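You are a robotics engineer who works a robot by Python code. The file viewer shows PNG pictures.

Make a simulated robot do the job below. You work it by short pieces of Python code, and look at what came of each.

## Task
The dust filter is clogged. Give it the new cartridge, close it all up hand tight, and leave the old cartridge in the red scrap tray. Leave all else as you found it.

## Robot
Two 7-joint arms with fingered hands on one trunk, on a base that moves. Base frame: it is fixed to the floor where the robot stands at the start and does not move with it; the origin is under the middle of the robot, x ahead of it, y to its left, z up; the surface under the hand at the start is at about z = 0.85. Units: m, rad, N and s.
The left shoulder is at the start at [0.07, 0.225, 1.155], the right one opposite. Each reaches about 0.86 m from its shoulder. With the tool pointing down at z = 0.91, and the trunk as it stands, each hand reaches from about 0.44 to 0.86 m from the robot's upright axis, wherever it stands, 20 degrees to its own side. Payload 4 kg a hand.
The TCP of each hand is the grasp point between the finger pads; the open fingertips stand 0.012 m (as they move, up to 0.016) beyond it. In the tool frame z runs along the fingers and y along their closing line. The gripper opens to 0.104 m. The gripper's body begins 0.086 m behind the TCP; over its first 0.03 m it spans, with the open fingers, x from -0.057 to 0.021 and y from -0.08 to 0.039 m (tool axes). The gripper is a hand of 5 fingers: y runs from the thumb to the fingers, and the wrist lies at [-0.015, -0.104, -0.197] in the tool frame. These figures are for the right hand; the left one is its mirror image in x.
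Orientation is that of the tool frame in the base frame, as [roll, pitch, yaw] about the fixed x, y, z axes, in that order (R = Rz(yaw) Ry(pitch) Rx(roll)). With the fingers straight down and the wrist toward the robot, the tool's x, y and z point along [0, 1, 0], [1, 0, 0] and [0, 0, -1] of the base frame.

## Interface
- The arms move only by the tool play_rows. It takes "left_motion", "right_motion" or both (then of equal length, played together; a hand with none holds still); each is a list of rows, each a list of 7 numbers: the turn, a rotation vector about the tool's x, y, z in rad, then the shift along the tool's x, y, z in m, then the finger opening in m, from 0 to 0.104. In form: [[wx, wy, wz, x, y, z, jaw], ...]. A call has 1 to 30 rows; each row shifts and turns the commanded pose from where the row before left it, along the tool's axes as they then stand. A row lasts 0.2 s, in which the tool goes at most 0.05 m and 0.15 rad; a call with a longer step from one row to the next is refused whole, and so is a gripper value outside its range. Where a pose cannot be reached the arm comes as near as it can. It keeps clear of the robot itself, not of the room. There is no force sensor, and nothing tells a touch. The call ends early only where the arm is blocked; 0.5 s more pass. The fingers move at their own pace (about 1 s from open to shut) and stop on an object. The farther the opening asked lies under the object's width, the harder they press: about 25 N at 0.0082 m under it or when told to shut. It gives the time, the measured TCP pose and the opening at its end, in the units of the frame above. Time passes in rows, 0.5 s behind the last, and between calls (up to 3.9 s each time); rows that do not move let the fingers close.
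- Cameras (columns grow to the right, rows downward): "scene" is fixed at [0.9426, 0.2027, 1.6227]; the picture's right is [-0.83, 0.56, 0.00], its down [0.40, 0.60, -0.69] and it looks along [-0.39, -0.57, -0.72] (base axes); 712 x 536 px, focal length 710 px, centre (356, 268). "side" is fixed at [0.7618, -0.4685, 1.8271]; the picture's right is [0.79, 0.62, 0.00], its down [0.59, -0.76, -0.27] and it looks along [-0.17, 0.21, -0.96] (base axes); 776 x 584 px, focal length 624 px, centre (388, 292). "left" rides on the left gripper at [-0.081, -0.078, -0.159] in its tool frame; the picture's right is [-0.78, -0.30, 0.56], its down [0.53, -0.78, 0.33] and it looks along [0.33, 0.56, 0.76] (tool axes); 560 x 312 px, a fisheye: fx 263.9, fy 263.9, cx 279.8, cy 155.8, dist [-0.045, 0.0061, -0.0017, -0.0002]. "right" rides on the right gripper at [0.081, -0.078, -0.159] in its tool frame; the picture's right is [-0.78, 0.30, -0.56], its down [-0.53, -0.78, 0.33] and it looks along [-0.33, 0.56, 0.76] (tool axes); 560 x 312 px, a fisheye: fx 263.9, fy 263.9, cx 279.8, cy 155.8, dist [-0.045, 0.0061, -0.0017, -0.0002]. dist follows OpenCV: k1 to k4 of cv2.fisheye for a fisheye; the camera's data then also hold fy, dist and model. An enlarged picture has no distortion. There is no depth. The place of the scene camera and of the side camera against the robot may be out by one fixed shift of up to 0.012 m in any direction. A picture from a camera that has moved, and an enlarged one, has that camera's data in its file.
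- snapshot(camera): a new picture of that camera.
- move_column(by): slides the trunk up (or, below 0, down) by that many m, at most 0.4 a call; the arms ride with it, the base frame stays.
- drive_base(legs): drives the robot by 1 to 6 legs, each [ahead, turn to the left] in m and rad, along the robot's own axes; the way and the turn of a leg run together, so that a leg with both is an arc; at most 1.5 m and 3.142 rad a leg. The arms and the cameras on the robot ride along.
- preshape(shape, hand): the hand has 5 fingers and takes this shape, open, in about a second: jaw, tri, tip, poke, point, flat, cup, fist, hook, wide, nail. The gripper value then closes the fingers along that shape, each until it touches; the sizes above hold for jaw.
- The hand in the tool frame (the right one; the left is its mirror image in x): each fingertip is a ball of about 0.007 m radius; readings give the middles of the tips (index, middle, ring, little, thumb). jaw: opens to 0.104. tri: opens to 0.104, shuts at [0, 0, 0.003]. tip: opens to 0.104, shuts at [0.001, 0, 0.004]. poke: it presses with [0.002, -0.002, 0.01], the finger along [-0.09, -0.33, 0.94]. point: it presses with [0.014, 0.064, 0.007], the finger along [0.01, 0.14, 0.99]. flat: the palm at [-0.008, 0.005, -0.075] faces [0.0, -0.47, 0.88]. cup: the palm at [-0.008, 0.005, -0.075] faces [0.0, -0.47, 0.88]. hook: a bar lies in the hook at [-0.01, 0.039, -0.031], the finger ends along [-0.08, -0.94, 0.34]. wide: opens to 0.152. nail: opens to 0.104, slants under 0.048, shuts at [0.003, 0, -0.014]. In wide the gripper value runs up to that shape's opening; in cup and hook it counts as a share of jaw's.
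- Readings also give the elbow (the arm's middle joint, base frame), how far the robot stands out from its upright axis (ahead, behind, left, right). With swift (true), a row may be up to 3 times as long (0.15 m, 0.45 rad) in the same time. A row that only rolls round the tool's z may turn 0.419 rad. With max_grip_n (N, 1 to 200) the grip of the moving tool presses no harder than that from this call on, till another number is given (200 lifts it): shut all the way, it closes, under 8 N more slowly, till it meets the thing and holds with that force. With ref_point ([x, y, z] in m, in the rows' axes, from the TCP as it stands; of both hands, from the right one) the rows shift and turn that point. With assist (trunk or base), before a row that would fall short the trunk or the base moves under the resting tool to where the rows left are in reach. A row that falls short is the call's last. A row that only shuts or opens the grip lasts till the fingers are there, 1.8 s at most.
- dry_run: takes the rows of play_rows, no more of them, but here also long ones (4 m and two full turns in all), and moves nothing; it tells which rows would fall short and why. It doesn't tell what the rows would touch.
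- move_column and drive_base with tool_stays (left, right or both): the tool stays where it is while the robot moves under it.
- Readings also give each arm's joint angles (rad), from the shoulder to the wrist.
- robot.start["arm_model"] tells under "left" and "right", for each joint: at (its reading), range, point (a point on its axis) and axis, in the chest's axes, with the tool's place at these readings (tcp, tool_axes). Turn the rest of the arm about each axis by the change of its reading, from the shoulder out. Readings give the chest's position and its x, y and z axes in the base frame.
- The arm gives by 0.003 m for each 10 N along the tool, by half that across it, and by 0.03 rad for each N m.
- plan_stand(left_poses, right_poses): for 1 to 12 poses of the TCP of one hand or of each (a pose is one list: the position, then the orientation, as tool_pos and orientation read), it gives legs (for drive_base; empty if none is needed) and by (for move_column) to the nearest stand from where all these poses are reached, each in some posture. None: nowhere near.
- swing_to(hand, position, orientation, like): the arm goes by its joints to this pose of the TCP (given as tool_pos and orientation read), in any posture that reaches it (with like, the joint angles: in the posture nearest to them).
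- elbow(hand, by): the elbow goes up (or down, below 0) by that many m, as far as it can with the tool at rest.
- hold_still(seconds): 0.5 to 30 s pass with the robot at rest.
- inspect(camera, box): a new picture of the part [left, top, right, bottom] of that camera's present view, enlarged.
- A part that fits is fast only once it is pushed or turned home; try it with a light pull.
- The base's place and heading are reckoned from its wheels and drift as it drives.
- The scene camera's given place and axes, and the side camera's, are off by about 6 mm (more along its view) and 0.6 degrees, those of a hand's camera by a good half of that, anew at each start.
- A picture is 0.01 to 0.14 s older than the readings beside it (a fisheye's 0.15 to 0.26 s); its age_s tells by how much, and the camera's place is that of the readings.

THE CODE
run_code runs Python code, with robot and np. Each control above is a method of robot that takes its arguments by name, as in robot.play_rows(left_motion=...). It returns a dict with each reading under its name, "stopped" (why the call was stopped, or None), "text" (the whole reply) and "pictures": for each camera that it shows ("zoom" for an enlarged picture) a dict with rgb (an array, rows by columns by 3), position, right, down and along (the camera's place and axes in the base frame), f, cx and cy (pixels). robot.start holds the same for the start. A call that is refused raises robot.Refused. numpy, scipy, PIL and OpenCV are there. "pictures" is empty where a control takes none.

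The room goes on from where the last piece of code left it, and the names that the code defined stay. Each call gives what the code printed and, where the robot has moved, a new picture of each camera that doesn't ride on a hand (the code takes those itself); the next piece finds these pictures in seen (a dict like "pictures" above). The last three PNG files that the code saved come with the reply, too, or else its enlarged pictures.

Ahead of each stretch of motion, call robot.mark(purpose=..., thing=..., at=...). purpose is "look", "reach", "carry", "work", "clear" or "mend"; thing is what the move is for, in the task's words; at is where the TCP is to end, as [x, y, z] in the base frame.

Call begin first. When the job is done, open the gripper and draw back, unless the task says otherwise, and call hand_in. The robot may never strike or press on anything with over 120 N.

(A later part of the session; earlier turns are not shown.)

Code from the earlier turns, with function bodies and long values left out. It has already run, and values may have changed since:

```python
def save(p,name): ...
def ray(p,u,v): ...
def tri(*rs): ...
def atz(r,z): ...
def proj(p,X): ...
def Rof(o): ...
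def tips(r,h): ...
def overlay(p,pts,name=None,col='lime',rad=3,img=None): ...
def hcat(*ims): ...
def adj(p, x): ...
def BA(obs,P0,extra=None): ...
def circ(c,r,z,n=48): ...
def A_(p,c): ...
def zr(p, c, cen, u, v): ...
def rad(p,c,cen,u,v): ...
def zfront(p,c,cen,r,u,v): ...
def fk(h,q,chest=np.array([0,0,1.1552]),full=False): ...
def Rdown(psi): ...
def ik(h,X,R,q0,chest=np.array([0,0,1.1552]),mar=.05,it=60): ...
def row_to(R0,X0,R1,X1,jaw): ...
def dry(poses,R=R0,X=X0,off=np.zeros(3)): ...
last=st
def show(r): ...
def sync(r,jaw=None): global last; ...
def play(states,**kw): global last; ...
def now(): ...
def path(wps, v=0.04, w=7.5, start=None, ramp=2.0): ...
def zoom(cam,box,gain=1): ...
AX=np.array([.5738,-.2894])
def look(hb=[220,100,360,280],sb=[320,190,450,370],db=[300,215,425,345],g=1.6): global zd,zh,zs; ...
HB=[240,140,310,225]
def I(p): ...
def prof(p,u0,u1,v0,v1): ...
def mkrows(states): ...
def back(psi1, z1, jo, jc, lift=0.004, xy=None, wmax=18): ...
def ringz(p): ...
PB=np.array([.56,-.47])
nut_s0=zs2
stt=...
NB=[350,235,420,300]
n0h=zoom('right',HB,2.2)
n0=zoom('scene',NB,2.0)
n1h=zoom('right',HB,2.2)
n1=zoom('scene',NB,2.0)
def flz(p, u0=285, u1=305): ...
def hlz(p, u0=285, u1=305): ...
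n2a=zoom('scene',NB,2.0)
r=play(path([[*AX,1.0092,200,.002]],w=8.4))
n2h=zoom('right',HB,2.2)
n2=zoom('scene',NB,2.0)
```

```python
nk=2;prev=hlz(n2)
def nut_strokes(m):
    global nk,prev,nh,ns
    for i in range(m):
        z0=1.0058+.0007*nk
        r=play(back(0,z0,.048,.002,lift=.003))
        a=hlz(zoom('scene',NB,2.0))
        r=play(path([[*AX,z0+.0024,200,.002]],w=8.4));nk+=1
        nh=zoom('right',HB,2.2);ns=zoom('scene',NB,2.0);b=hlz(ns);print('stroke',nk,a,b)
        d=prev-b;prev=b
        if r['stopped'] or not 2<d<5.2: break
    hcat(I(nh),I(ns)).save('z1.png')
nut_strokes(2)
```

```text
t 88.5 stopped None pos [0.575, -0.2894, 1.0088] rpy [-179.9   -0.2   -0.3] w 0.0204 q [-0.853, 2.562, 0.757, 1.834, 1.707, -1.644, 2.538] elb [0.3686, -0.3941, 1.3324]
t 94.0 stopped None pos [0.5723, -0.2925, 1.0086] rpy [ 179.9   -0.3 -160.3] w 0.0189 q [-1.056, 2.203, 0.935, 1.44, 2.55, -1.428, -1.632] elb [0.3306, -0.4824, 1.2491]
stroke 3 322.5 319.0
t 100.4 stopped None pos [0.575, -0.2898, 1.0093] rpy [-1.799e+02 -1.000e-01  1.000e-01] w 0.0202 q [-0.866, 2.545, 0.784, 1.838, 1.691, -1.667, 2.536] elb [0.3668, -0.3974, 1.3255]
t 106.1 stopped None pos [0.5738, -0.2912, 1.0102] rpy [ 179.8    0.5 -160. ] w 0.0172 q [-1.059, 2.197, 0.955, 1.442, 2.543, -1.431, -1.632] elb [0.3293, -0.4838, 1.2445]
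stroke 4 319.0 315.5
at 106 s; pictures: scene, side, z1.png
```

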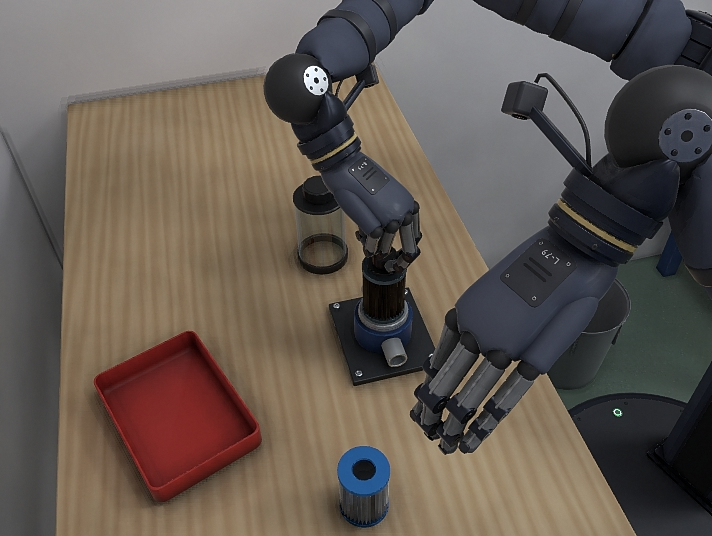

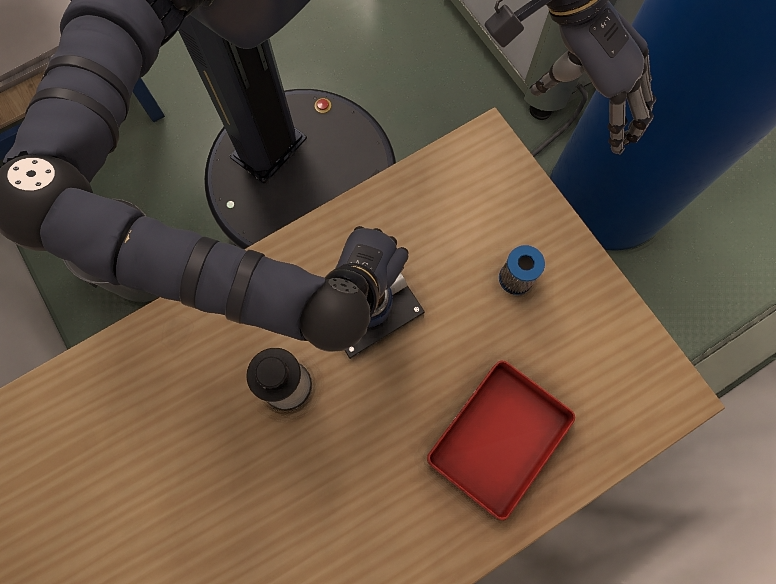

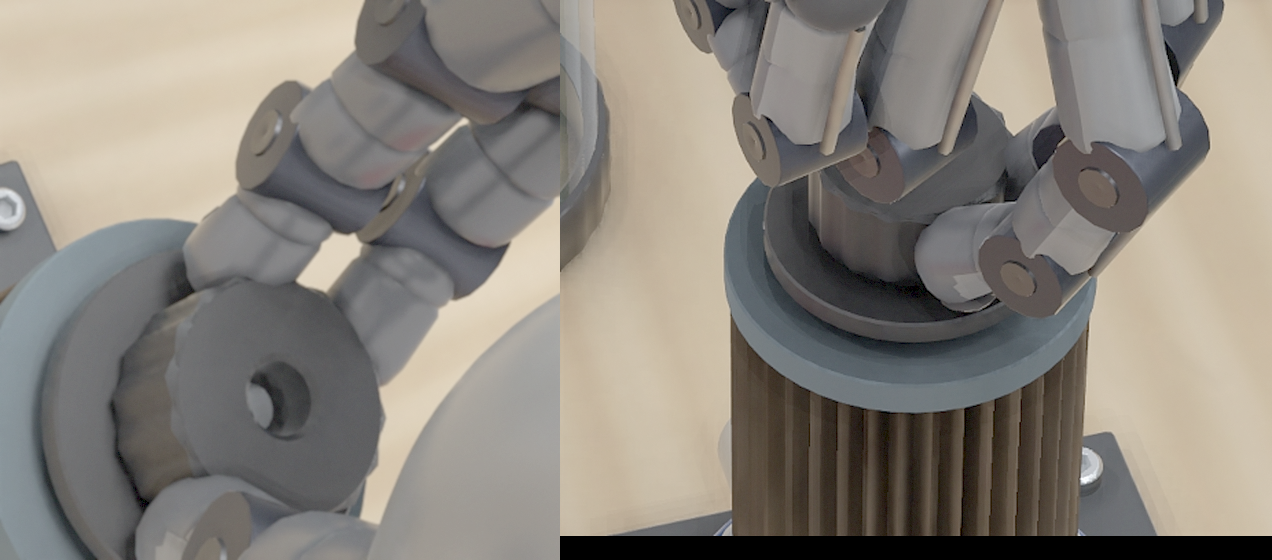

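```python
nut_strokes(3)
```

```text
t 111.7 stopped None pos [0.5752, -0.2898, 1.0105] rpy [-1.798e+02  1.000e-01 -4.000e-01] w 0.0225 q [-0.853, 2.557, 0.766, 1.831, 1.709, -1.656, 2.532] elb [0.3664, -0.396, 1.3305]
t 117.2 stopped None pos [0.5715, -0.2917, 1.0108] rpy [ 179.7   -0.2 -160.1] w 0.0189 q [-1.052, 2.201, 0.939, 1.44, 2.55, -1.433, -1.634] elb [0.3318, -0.4849, 1.2487]
stroke 5 315.5 312.5
t 123.4 stopped None pos [0.5752, -0.2898, 1.0095] rpy [180.   -0.2  -0.3] w 0.0198 q [-0.887, 2.531, 0.813, 1.836, 1.677, -1.691, 2.543] elb [0.3701, -0.4018, 1.3216]
t 129.1 stopped None pos [0.5712, -0.292, 1.0105] rpy [ 179.8   -0.2 -160.2] w 0.0184 q [-1.079, 2.192, 0.981, 1.442, 2.529, -1.442, -1.614] elb [0.3321, -0.481, 1.2423]
stroke 6 312.5 309.0
t 134.9 stopped None pos [0.5763, -0.2913, 1.0103] rpy [-179.9    0.    -0.3] w 0.0224 q [-0.852, 2.553, 0.766, 1.831, 1.705, -1.655, 2.529] elb [0.3685, -0.3982, 1.3305]
t 140.5 stopped None pos [0.5721, -0.2894, 1.0109] rpy [ 180.     0.  -160.3] w 0.0178 q [-1.045, 2.206, 0.935, 1.442, 2.555, -1.429, -1.63] elb [0.3325, -0.4813, 1.2448]
stroke 7 310.5 305.5
at 141 s; pictures: scene, side, z1.png
```

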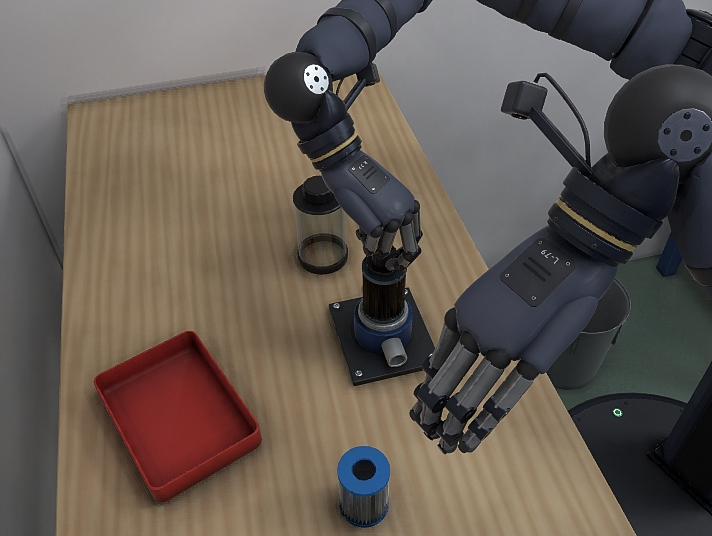

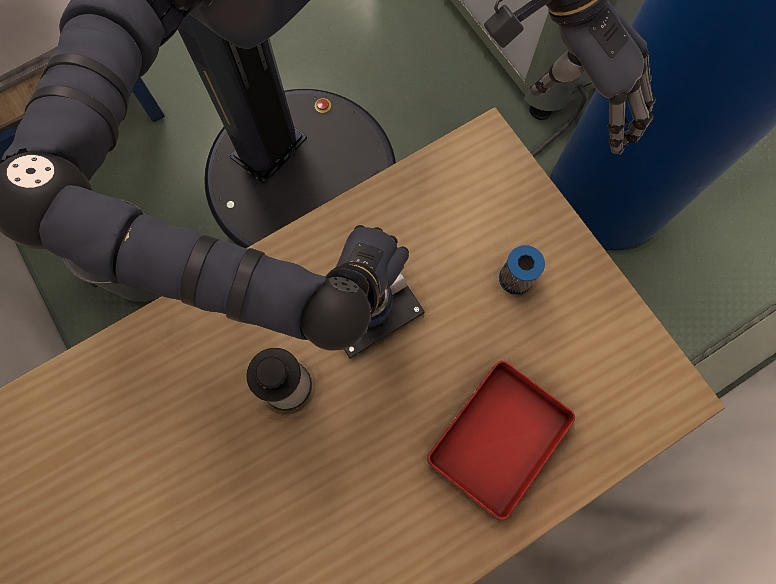

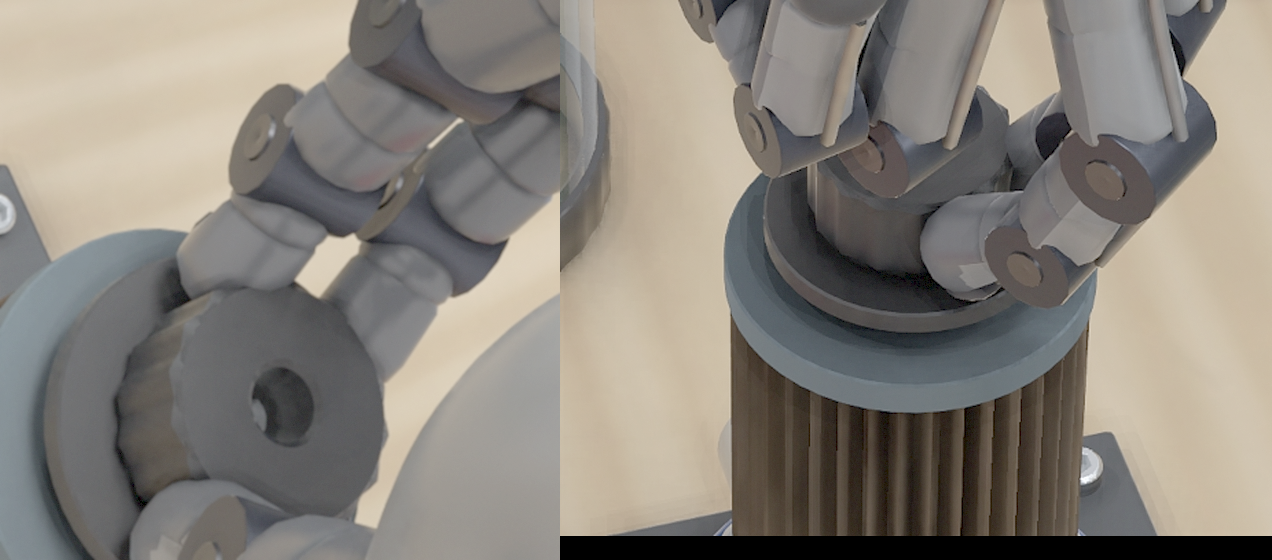

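```python
def hlz(p,u0=285,u1=305):
    a=np.asarray(p['rgb']).astype(float).mean(2);out=[]
    lo=int(prev)-28;hi=int(prev)+12
    for u in range(u0,u1,2):
        g=a[lo:hi,u:u+2].mean(1);k=np.convolve(g,[-1,-1,0,1,2,1,0,-1,-1],'valid');i=int(np.argmax(k));out.append(lo+4+i)
    return float(np.median(out))
print(hlz(ns))
nut_strokes(3)
```

```text
305.5
t 146.5 stopped None pos [0.5738, -0.29, 1.0127] rpy [-179.9    0.    -0.2] w 0.0216 q [-0.883, 2.527, 0.819, 1.838, 1.679, -1.7, 2.539] elb [0.3658, -0.3996, 1.3209]
t 152.3 stopped None pos [0.5746, -0.29, 1.0129] rpy [ 1.796e+02 -1.000e-01 -1.604e+02] w 0.0189 q [-1.084, 2.194, 0.995, 1.433, 2.527, -1.447, -1.609] elb [0.3311, -0.4842, 1.2432]
stroke 8 305.5 298.0
at 152 s; pictures: scene, side, z1.png
```

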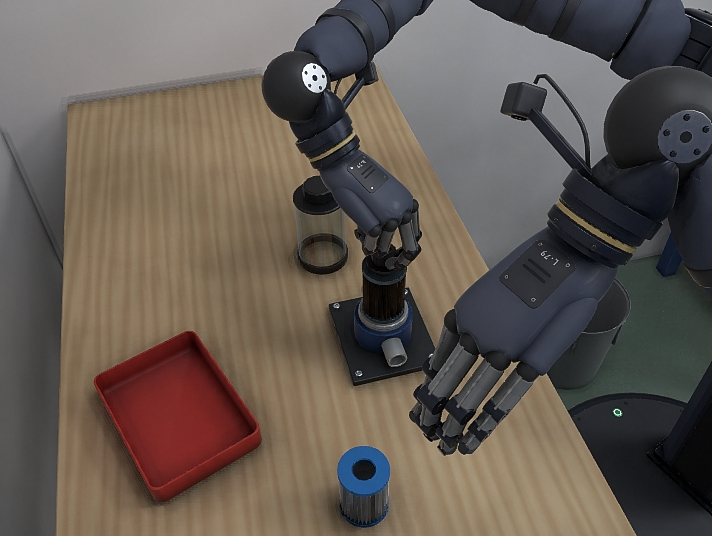

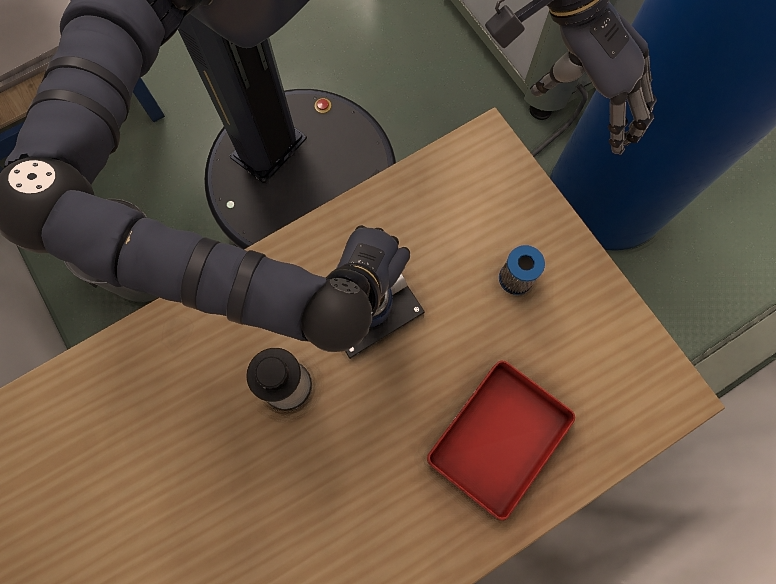

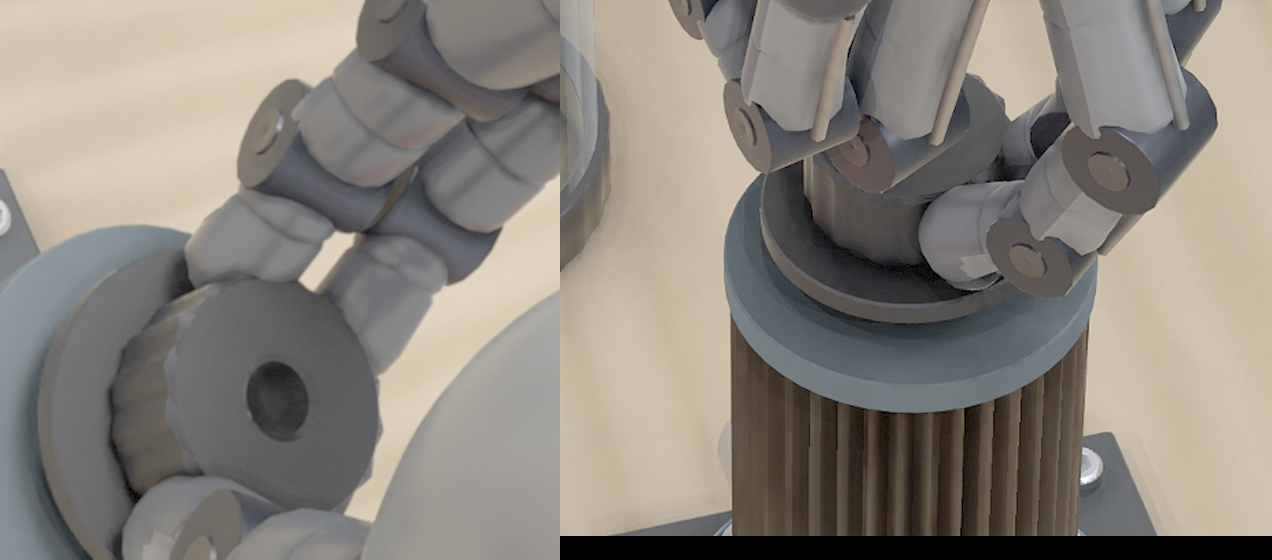

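```python
PN=np.array([.43,-.385])
nut_free_h=nh;nut_free_state=now();print(nut_free_state)
robot.mark(purpose='carry',thing='knurled nut, to the table',at=[*PN,.867])
r=play(path([[*AX,1.04,200,.002]],v=.005,ramp=2));print(r['right_fingertips'])
nh=zoom('right',HB,2.2);ns=zoom('scene',[350,222,420,287],2.0);hcat(I(nh),I(ns)).save('z1.png')
stt=path([[.50,-.345,1.03,165,.002],[.435,-.382,.95,120,.002],[*PN,.878,110,.002]],v=.03,w=7.5)
print(robot.dry_run(right_motion=mkrows(stt))['text'])
```

```text
[ 5.7380e-01 -2.8940e-01  1.0131e+00  2.0000e+02  2.0000e-03]
t 154.3 stopped None pos [0.5754, -0.2913, 1.042] rpy [ 179.7   -0.3 -160.3] w 0.0189 q [-1.04, 2.204, 1.007, 1.408, 2.543, -1.501, -1.581] elb [0.3308, -0.48, 1.2543]
[[0.008, 0.0164, 0.004], [-0.0095, 0.0159, 0.005], [-0.025, -0.0039, -0.0657], [-0.0372, -0.0062, -0.0699], [0.0005, -0.0176, 0.0033]]
every row is in reach
right fingertips at the last pose, as now bent (base frame): [[0.443, -0.372, 0.874], [0.449, -0.388, 0.874], [0.435, -0.41, 0.944], [0.437, -0.422, 0.948], [0.414, -0.391, 0.875]]
at 154 s; pictures: scene, side, z1.png
```

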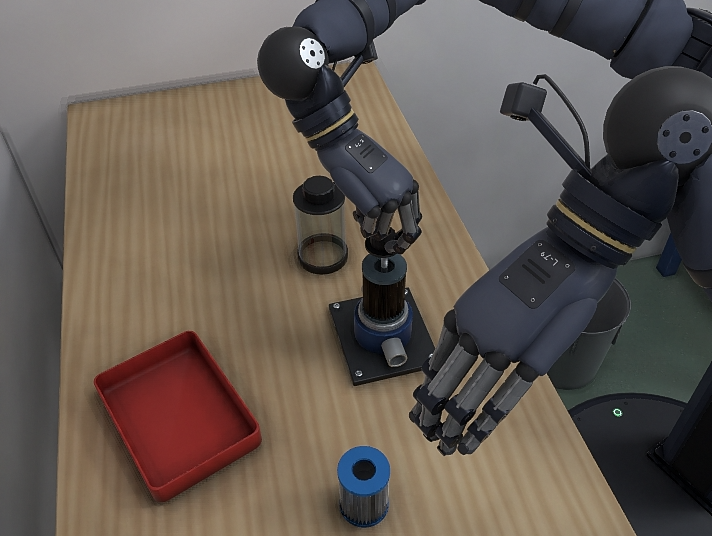

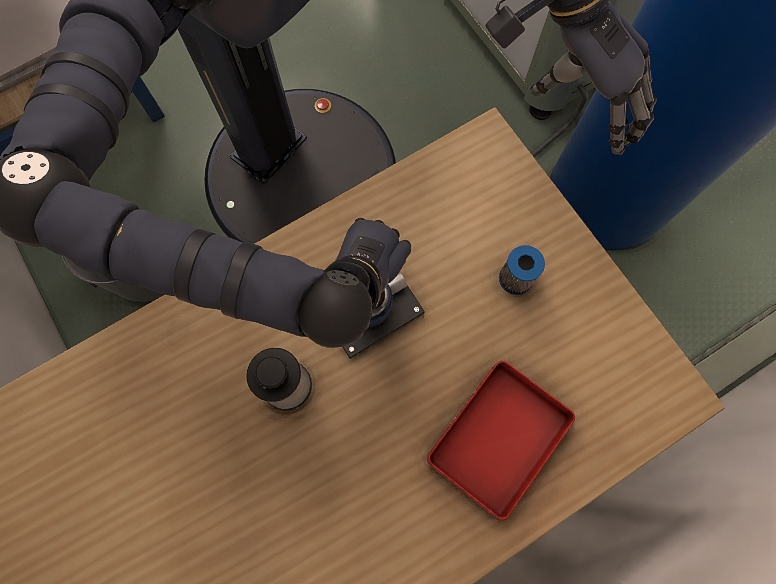

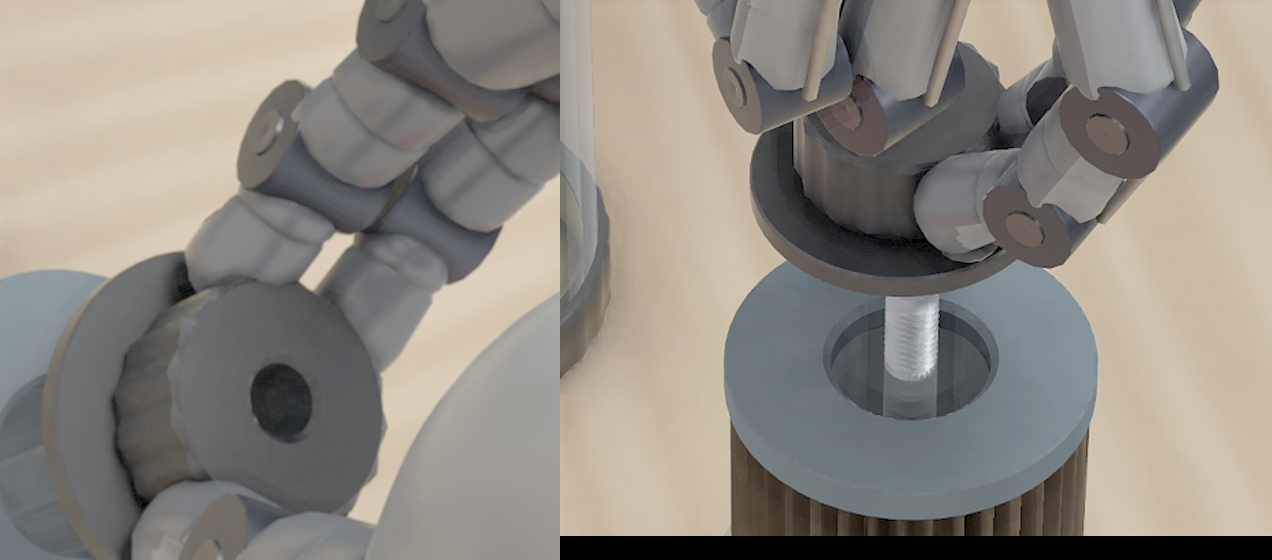

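```python
nut_hov_h=nh;nut_hov_s=ns
stt+=[[*PN,.871,110,.002],[*PN,.867,110,.002],[*PN,.8655,110,.002]]
r=play(stt);print(r['right_fingertips'])
nh=zoom('right',HB,2.2);ns=zoom('scene',[350,222,440,300],2.0);hcat(I(nh),I(ns)).save('z1.png')
zd=zoom('side',[335,245,400,305],2.0);save(zd,'z2.png')
```

```text
t 158.3 stopped None pos [0.4301, -0.385, 0.8662] rpy [ 1.798e+02 -1.000e-01  1.100e+02] w 0.019 q [-0.803, 1.016, 0.716, 2.295, 1.208, -1.049, -0.04] elb [0.0374, -0.5135, 1.0329]
[[0.0076, 0.0153, 0.0027], [-0.0098, 0.0171, 0.0045], [-0.025, -0.0039, -0.0657], [-0.0372, -0.0062, -0.0699], [-0.0009, -0.0185, 0.002]]
at 158 s; pictures: scene, side, z1.png, z2.png
```

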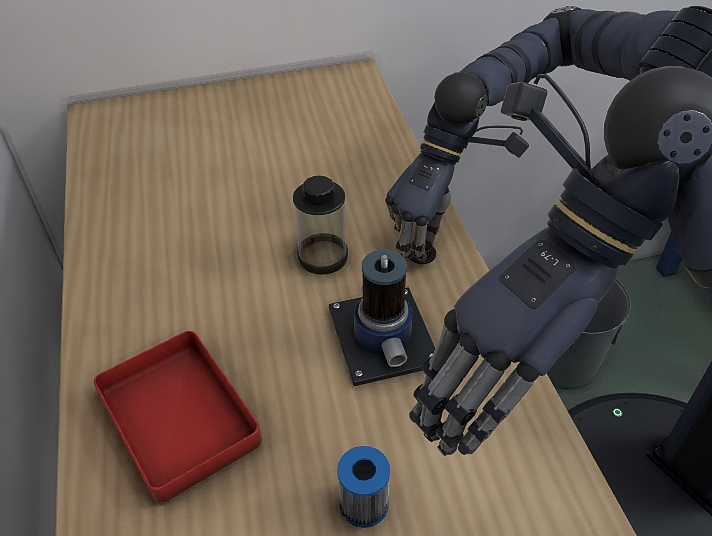

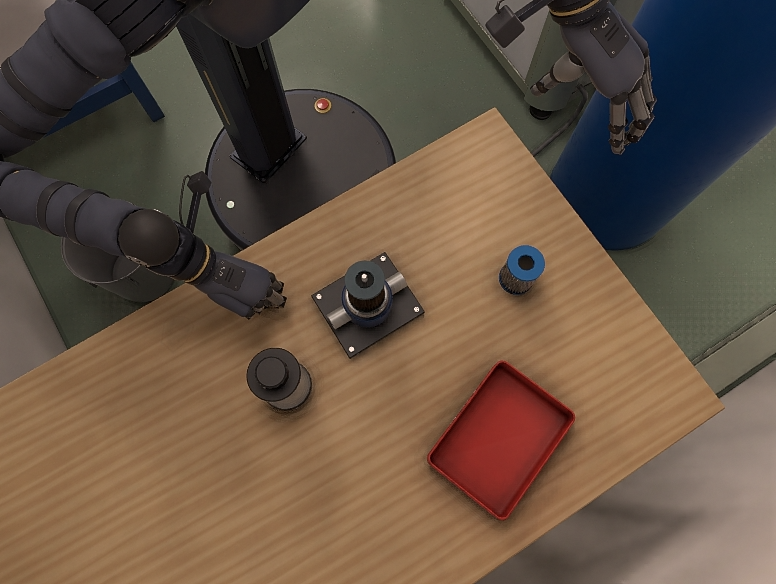

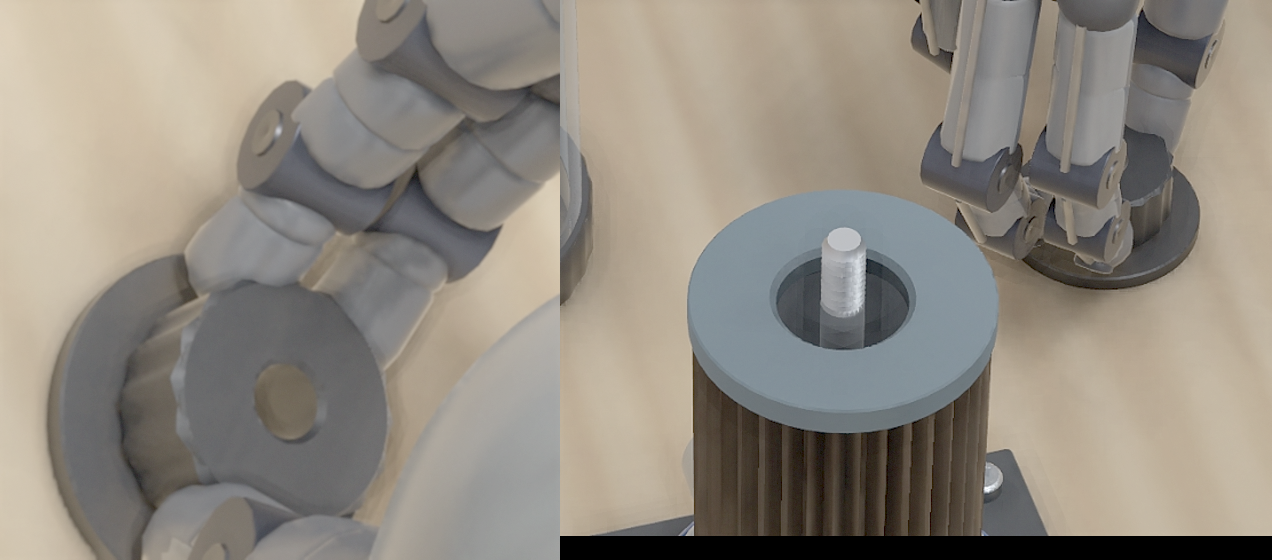

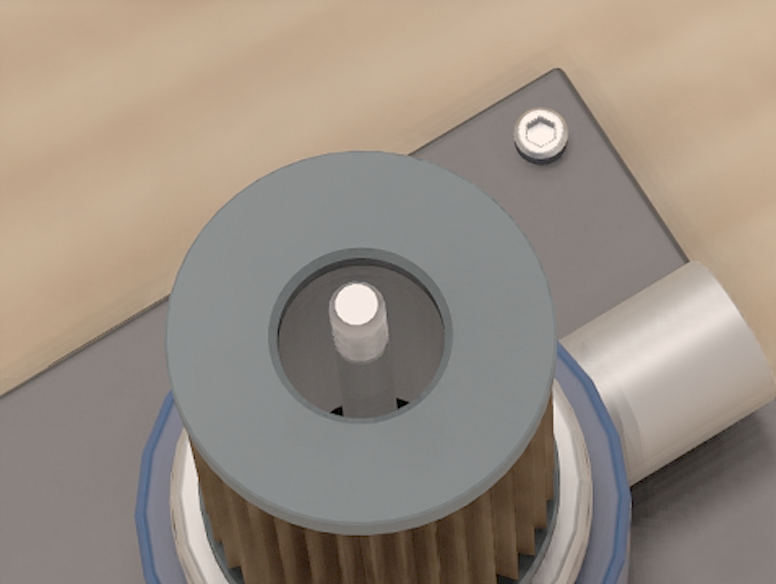

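```python
robot.mark(purpose='clear',thing='knurled nut',at=[*PN,.90])
r=play([[*PN,.8655,110,.046],[*PN,.876,110,.046],[*PN,.90,110,.05]])
robot.mark(purpose='reach',thing='old cartridge',at=[*AX,.980])
stt=path([[.44,-.378,.985,105,.065],[.51,-.33,1.035,95,.082],[.570,-.292,1.03,90,.086],[*AX,1.005,90,.086],[*AX,.980,90,.084]],v=.032)
print(len(stt),robot.dry_run(right_motion=mkrows(stt))['text'][:40])
r=play(stt+[[*AX,.980,90,.02]],max_grip_n=15);print(r['right_fingertips'])
CB=[215,115,345,260]
oh=zoom('right',CB,2.0);os_=zoom('scene',[335,215,435,345],1.8);hcat(I(oh),I(os_)).save('z1.png')
```

```text
t 160.4 stopped None pos [0.4286, -0.3829, 0.9001] rpy [179.9  -0.2 110. ] w 0.0497 q [-0.787, 1.031, 0.817, 2.334, 1.276, -1.143, -0.012] elb [0.0432, -0.5165, 1.0359]
12 every row is in reach
right fingertips a
t 164.6 stopped None pos [0.5743, -0.2892, 0.9795] rpy [-179.9   -0.3   89.6] w 0.0454 q [-0.878, 1.953, 0.838, 2.168, 1.154, -1.007, 1.103] elb [0.2577, -0.5282, 1.2353]
[[0.0087, 0.03, 0.0037], [-0.0093, 0.0303, 0.0041], [-0.0236, -0.0068, -0.0598], [-0.0351, -0.0077, -0.066], [0.0002, -0.0324, 0.0029]]
at 165 s; pictures: scene, side, z1.png
```

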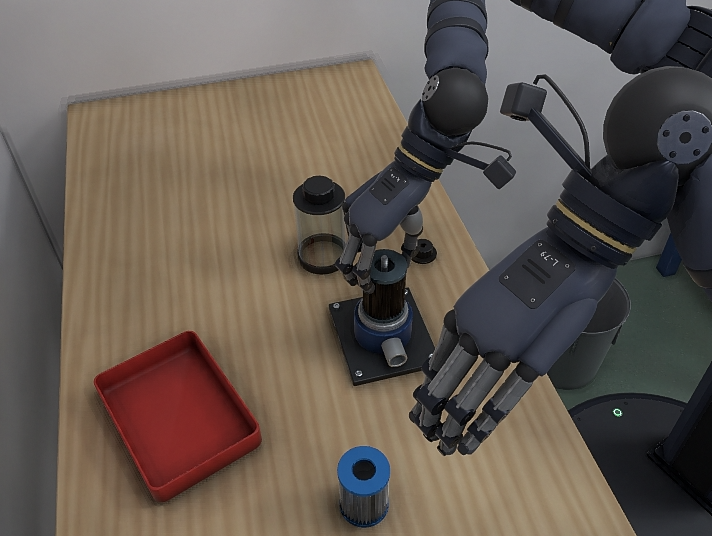

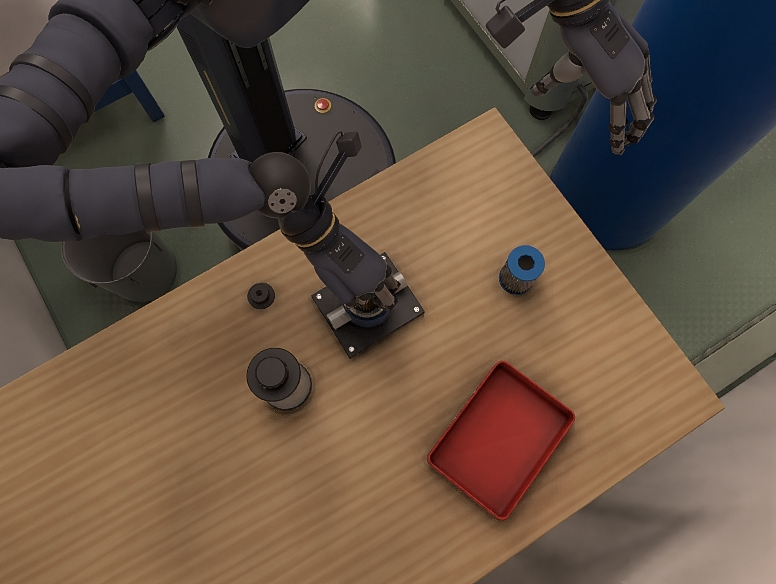

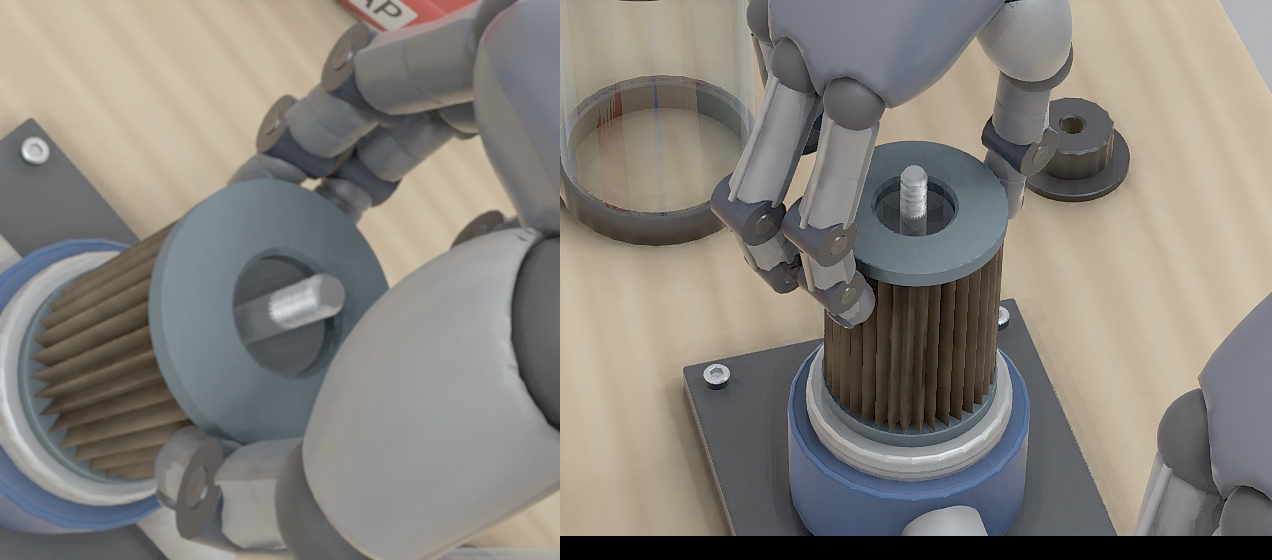

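```python
old_h=oh;old_s=os_
PT=np.array([.852,-.325])
robot.mark(purpose='carry',thing='old cartridge, to the red scrap tray',at=[*PT,.924])
r=play([[*AX,.983,90,.02],[*AX,.988,90,.02]]+path([[*AX,1.095,90,.02]],v=.018,start=np.r_[AX,.988,90,.02]));print(r['right_fingertips'])
oh=zoom('right',CB,2.0);os_=zoom('scene',[330,170,440,345],1.8);hcat(I(oh),I(os_)).save('z1.png')
stt=path([[.66,-.30,1.093,88,.02],[.82,-.322,1.02,82,.02],[*PT,.96,80,.02],[*PT,.936,80,.02]],v=.035)
print(robot.dry_run(right_motion=mkrows(stt+[[*PT,.923,80,.02]]))['text'][:200])
```

```text
t 167.0 stopped None pos [0.5747, -0.2886, 1.0961] rpy [-180.    -0.2   89.6] w 0.0449 q [-0.634, 2.0, 0.93, 2.066, 1.497, -1.185, 0.911] elb [0.2438, -0.5177, 1.2758]
[[0.0087, 0.03, 0.0037], [-0.0093, 0.0303, 0.0041], [-0.0251, -0.0051, -0.0647], [-0.0371, -0.0057, -0.0709], [0.0002, -0.0324, 0.0029]]
right hand would fall short: row 10, 11, 12, 14 (row 10: joint 1, 2 at its end (1 is at the shoulder); short by 0.026 m and 0.017 rad; another posture of the arm reaches the last pose; with assist the
at 167 s; pictures: scene, side, z1.png
```

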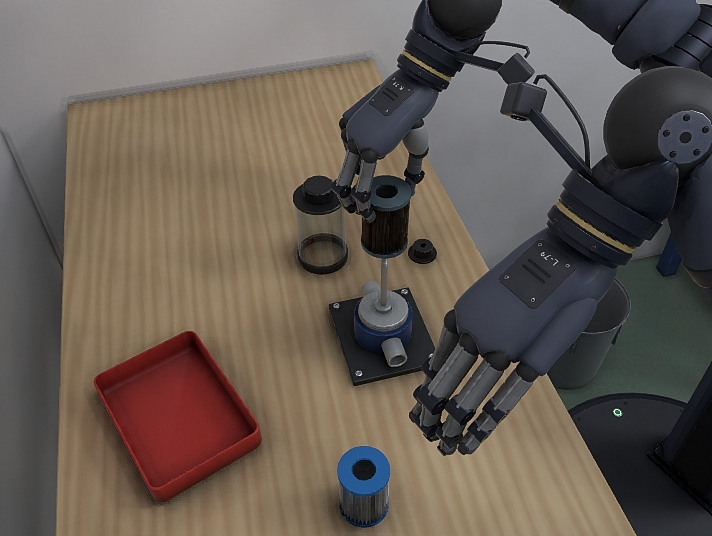

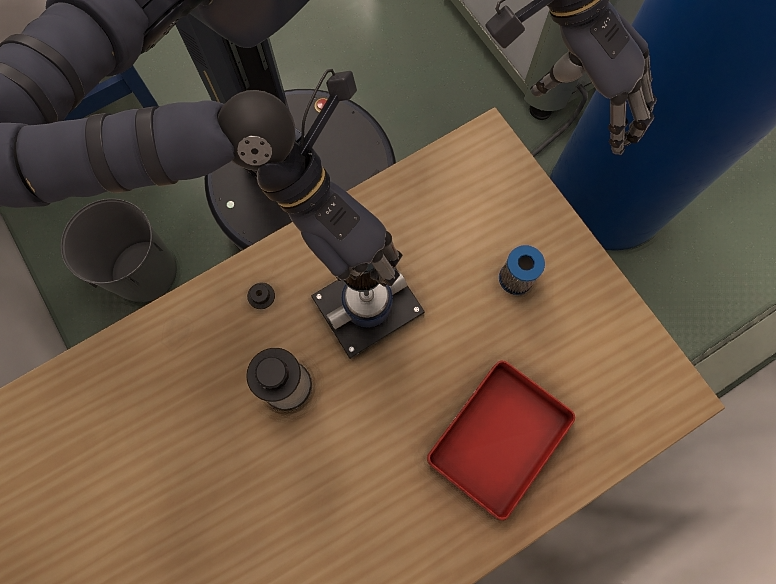

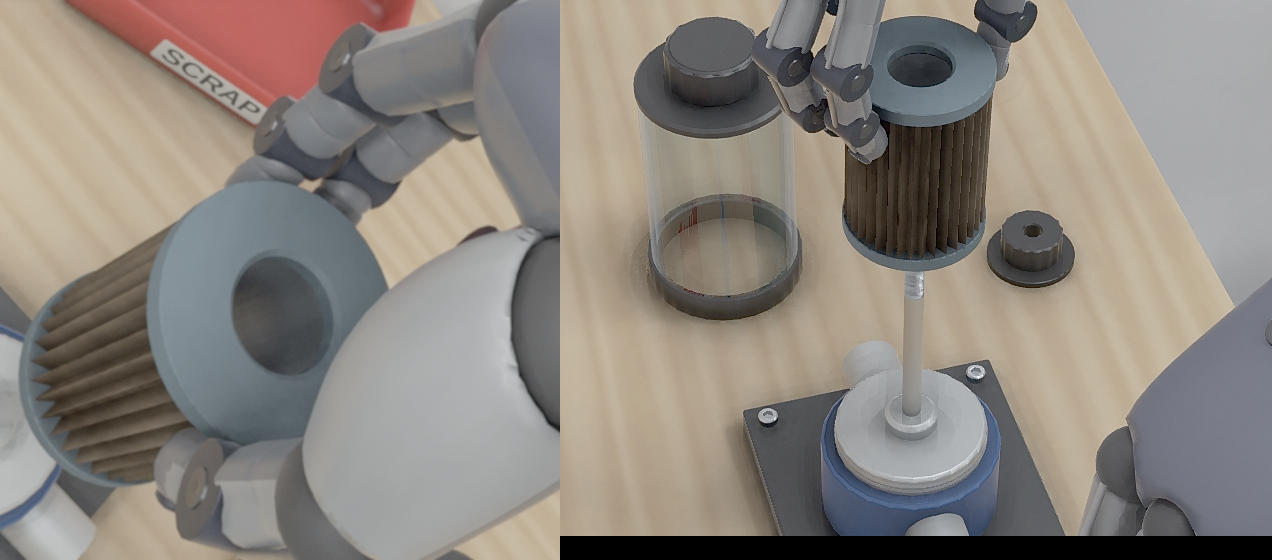

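```python
old_hov_h=oh
seat=zoom('scene',[345,290,425,355],1.5);save(seat,'z1.png')
for pt in ([.852,-.325],[.845,-.31],[.845,-.34]):
  for psi in (70,80,90,100):
    for v in (.035,.022):
      stt=path([[.66,-.30,1.09,(90*2+psi)/3,.02],[.79,pt[1],1.0,psi,.02],[*pt,.955,psi,.02],[*pt,.936,psi,.02]],v=v)
      t=robot.dry_run(right_motion=mkrows(stt+[[*pt,.923,psi,.02]])).get('right hand would fall short','ok')
      print(pt,psi,v,len(stt),t[:130])
```

```text
[0.852, -0.325] 70 0.035 12 row 9, 10, 11, 13 (row 9: joint 1, 2 at its end (1 is at the shoulder); short by 0.008 m and 0.0 rad; another posture of the arm r
[0.852, -0.325] 70 0.022 18 row 14, 15, 16, 17, 19 (row 14: joint 1, 2 at its end (1 is at the shoulder); short by 0.012 m and 0.0 rad; another posture of the
[0.852, -0.325] 80 0.035 12 row 10, 11, 13 (row 10: joint 1, 2 at its end (1 is at the shoulder); short by 0.033 m and 0.0 rad; another posture of the arm rea
[0.852, -0.325] 80 0.022 18 row 14, 15, 16, 17, 19 (row 14: joint 1, 2 at its end (1 is at the shoulder); short by 0.005 m and 0.0 rad; another posture of the
[0.852, -0.325] 90 0.035 12 row 10, 11, 12, 13 (row 10: joint 1, 2 at its end (1 is at the shoulder); short by 0.03 m and 0.0 rad; another posture of the arm 
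[0.852, -0.325] 90 0.022 18 row 15, 16, 17, 19 (row 15: joint 1, 2 at its end (1 is at the shoulder); short by 0.024 m and 0.0 rad; another posture of the arm
[0.852, -0.325] 100 0.035 12 row 10, 11, 12, 13 (row 10: joint 1, 2 at its end (1 is at the shoulder); short by 0.031 m and 0.0 rad; another posture of the arm
[0.852, -0.325] 100 0.022 18 row 14, 15, 16, 17, 19 (row 14: joint 1, 2 at its end (1 is at the shoulder); short by 0.004 m and 0.0 rad; another posture of the
[0.845, -0.31] 70 0.035 12 row 9, 10, 11, 13 (row 9: joint 1, 2 at its end (1 is at the shoulder); short by 0.008 m and 0.0 rad; another posture of the arm r
[0.845, -0.31] 70 0.022 18 row 14, 15, 16, 17, 19 (row 14: joint 1, 2 at its end (1 is at the shoulder); short by 0.013 m and 0.0 rad; another posture of the
[0.845, -0.31] 80 0.035 12 row 10, 11, 13 (row 10: joint 1, 2 at its end (1 is at the shoulder); short by 0.031 m and 0.0 rad; another posture of the arm rea
[0.845, -0.31] 80 0.022 18 row 14, 15, 16, 17, 19 (row 14: joint 1, 2 at its end (1 is at the shoulder); short by 0.005 m and 0.0 rad; another posture of the
[0.845, -0.31] 90 0.035 12 row 10, 11, 13 (row 10: joint 1, 2 at its end (1 is at the shoulder); short by 0.028 m and 0.0 rad; another posture of the arm rea
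[0.845, -0.31] 90 0.022 18 row 15, 16, 17, 19 (row 15: joint 1, 2 at its end (1 is at the shoulder); short by 0.022 m and 0.0 rad; another posture of the arm
[0.845, -0.31] 100 0.035 12 row 10, 11, 13 (row 10: joint 1, 2 at its end (1 is at the shoulder); short by 0.028 m and 0.0 rad; another posture of the arm rea
[0.845, -0.31] 100 0.022 18 row 15, 16, 17, 19 (row 15: joint 1, 2 at its end (1 is at the shoulder); short by 0.023 m and 0.0 rad; another posture of the arm
[0.845, -0.34] 70 0.035 12 row 10, 11, 13 (row 10: joint 1, 2 at its end (1 is at the shoulder); short by 0.03 m and 0.0 rad; another posture of the arm reac
[0.845, -0.34] 70 0.022 18 row 15, 16, 17, 19 (row 15: joint 1, 2 at its end (1 is at the shoulder); short by 0.024 m and 0.0 rad; another posture of the arm
[0.845, -0.34] 80 0.035 12 row 10, 11, 12, 13 (row 10: joint 1, 2 at its end (1 is at the shoulder); short by 0.023 m and 0.0 rad; another posture of the arm
[0.845, -0.34] 80 0.022 18 row 15, 16, 17, 19 (row 15: joint 1, 2 at its end (1 is at the shoulder); short by 0.018 m and 0.0 rad; another posture of the arm
[0.845, -0.34] 90 0.035 12 row 10, 11, 12, 13 (row 10: joint 1, 2 at its end (1 is at the shoulder); short by 0.022 m and 0.0 rad; another posture of the arm
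[0.845, -0.34] 90 0.022 18 row 15, 16, 17, 19 (row 15: joint 1, 2 at its end (1 is at the shoulder); short by 0.016 m and 0.0 rad; another posture of the arm
[0.845, -0.34] 100 0.035 12 row 10, 11, 12, 13 (row 10: joint 1, 2 at its end (1 is at the shoulder); short by 0.024 m and 0.0 rad; another posture of the arm
[0.845, -0.34] 100 0.022 18 row 15, 16, 17, 19 (row 15: joint 1, 2 at its end (1 is at the shoulder); short by 0.018 m and 0.0 rad; another posture of the arm
at 167 s; pictures: scene, side, z1.png
```

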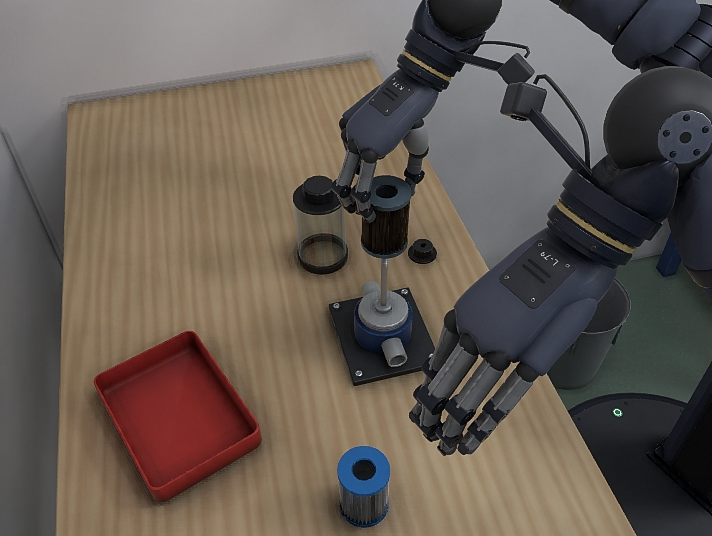

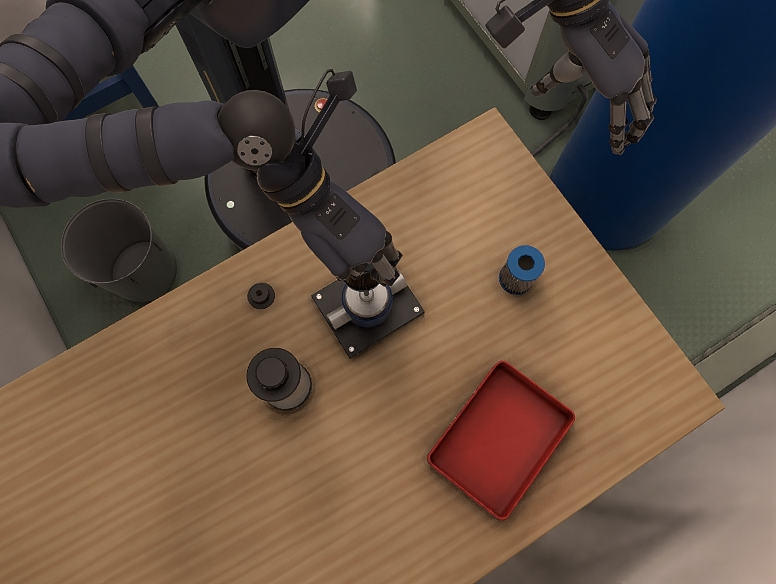

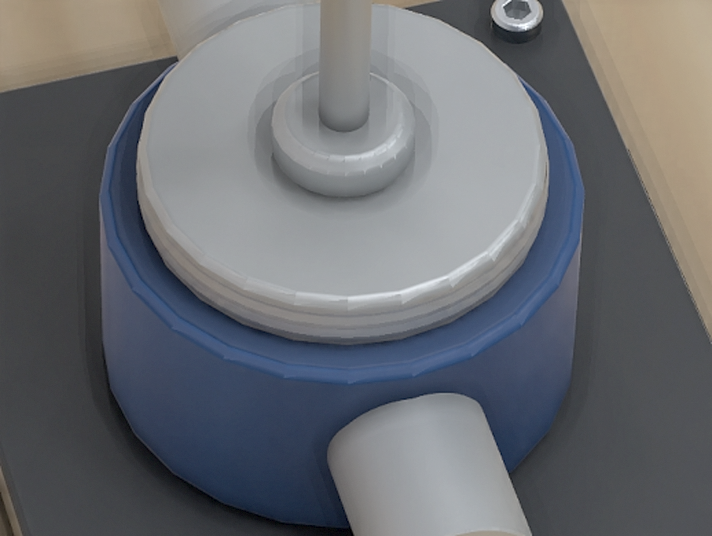

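```python
def dr(stt): return robot.dry_run(right_motion=mkrows(stt)).get('right hand would fall short','ok')
print('long',dr([[.85,-.32,1.0,90,.02],[.85,-.32,.92,90,.02]]))
print('new',dr([[.734,-.104,1.05,130,.02],[.734,-.104,.92,130,.02]]))
print('new',dr([[.734,-.104,1.05,90,.02],[.734,-.104,.92,90,.02]]))
print(dr(path([[.66,-.30,1.09,88,.02],[.79,-.325,1.0,80,.02],[.85,-.325,.955,80,.02],[.85,-.325,.923,80,.02]],v=.035)))
chest=np.array(last['chest position']);print(chest)
def track(stt,q,chest,mar=.01):
    out=[]
    for s in stt:
        q,ok=ik('right',np.array(s[:3]),Rdown(np.radians(s[3])),q,chest,mar=mar,it=150);out.append(ok)
    return q,out
for dz in (0,-.04,-.08,-.12):
  for pt in ([.85,-.325],[.838,-.38]):
    stt=path([[.66,-.30,1.09,88,.02],[.79,pt[1],1.0,80,.02],[*pt,.955,80,.02],[*pt,.923,80,.02]],v=.035)
    q,o=track(stt,last['right_joint angles'],chest+[0,0,dz]);print(dz,pt,q.round(2),''.join('+' if k else '-' for k in o))
    s2=[[a,b,c-dz,p,j] for a,b,c,p,j in stt]
    print('    ',dr([[*AX,1.095-dz,90,.02]]+s2)[:120])
```

```text
long row 1, 2 (row 1: joint 1, 2 at its end (1 is at the shoulder); short by 0.038 m and 0.0 rad; another posture of the arm reaches the last pose; with assist the robot looks for a place from which the rows are in reach)
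new row 1, 2 (row 1: joint 1, 2 at its end (1 is at the shoulder); short by 0.021 m and 0.052 rad; another posture of the arm reaches the last pose; with assist the robot looks for a place from which the rows are in reach)
new row 1, 2 (row 1: joint 1, 2 at its end (1 is at the shoulder); short by 0.042 m and 0.0 rad; another posture of the arm reaches the last pose; with assist the robot looks for a place from which the rows are in reach)
row 10, 11, 12, 13 (row 10: joint 1, 2 at its end (1 is at the shoulder); short by 0.016 m and 0.0 rad; another posture of the arm reaches the last pose; with assist the robot looks for a place from which the rows are in reach)
[ 0.0742 -0.0013  1.1569]
0 [0.85, -0.325] [-1.14  2.56  0.61  1.19  1.68 -0.51  0.85] +++++++++----
     row 11, 12, 13 (row 11: joint 1, 2 at its end (1 is at the shoulder); short by 0.016 m and 0.0 rad; another posture of t
0 [0.838, -0.38] [-1.14  2.56  0.51  1.1   1.93 -0.46  0.6 ] ++++++++++---
     row 12, 13 (row 12: joint 1, 2 at its end (1 is at the shoulder); short by 0.027 m and 0.0 rad; another posture of the a
-0.04 [0.85, -0.325] [-1.14  2.56  0.71  1.13  1.73 -0.61  0.74] +++++++++----
     row 11, 12, 13 (row 11: joint 1, 2 at its end (1 is at the shoulder); short by 0.009 m and 0.0 rad; another posture of t
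-0.04 [0.838, -0.38] [-1.14  2.56  0.6   1.02  1.97 -0.57  0.51] ++++++++++---
     row 12, 13 (row 12: joint 1, 2 at its end (1 is at the shoulder); short by 0.018 m and 0.0 rad; another posture of the a
-0.08 [0.85, -0.325] [-1.14  2.56  0.81  1.06  1.74 -0.72  0.66] +++++++++----
     row 11, 12, 13, 14 (row 11: joint 1, 2 at its end (1 is at the shoulder); short by 0.006 m and 0.0 rad; another posture 
-0.08 [0.838, -0.38] [-1.14  2.56  0.71  0.94  1.96 -0.7   0.44] ++++++++++---
     row 12, 13, 14 (row 12: joint 1, 2 at its end (1 is at the shoulder); short by 0.012 m and 0.0 rad; another posture of t
-0.12 [0.85, -0.325] [-1.14  2.56  0.93  1.    1.73 -0.83  0.6 ] +++++++++----
     row 11, 12, 13, 14 (row 11: joint 1, 2 at its end (1 is at the shoulder); short by 0.01 m and 0.0 rad; another posture o
-0.12 [0.838, -0.38] [-1.14  2.56  0.83  0.87  1.92 -0.82  0.39] ++++++++++---
     row 12, 13, 14 (row 12: joint 1, 2 at its end (1 is at the shoulder); short by 0.014 m and 0.0 rad; another posture of t
at 167 s; pictures: scene, side
```

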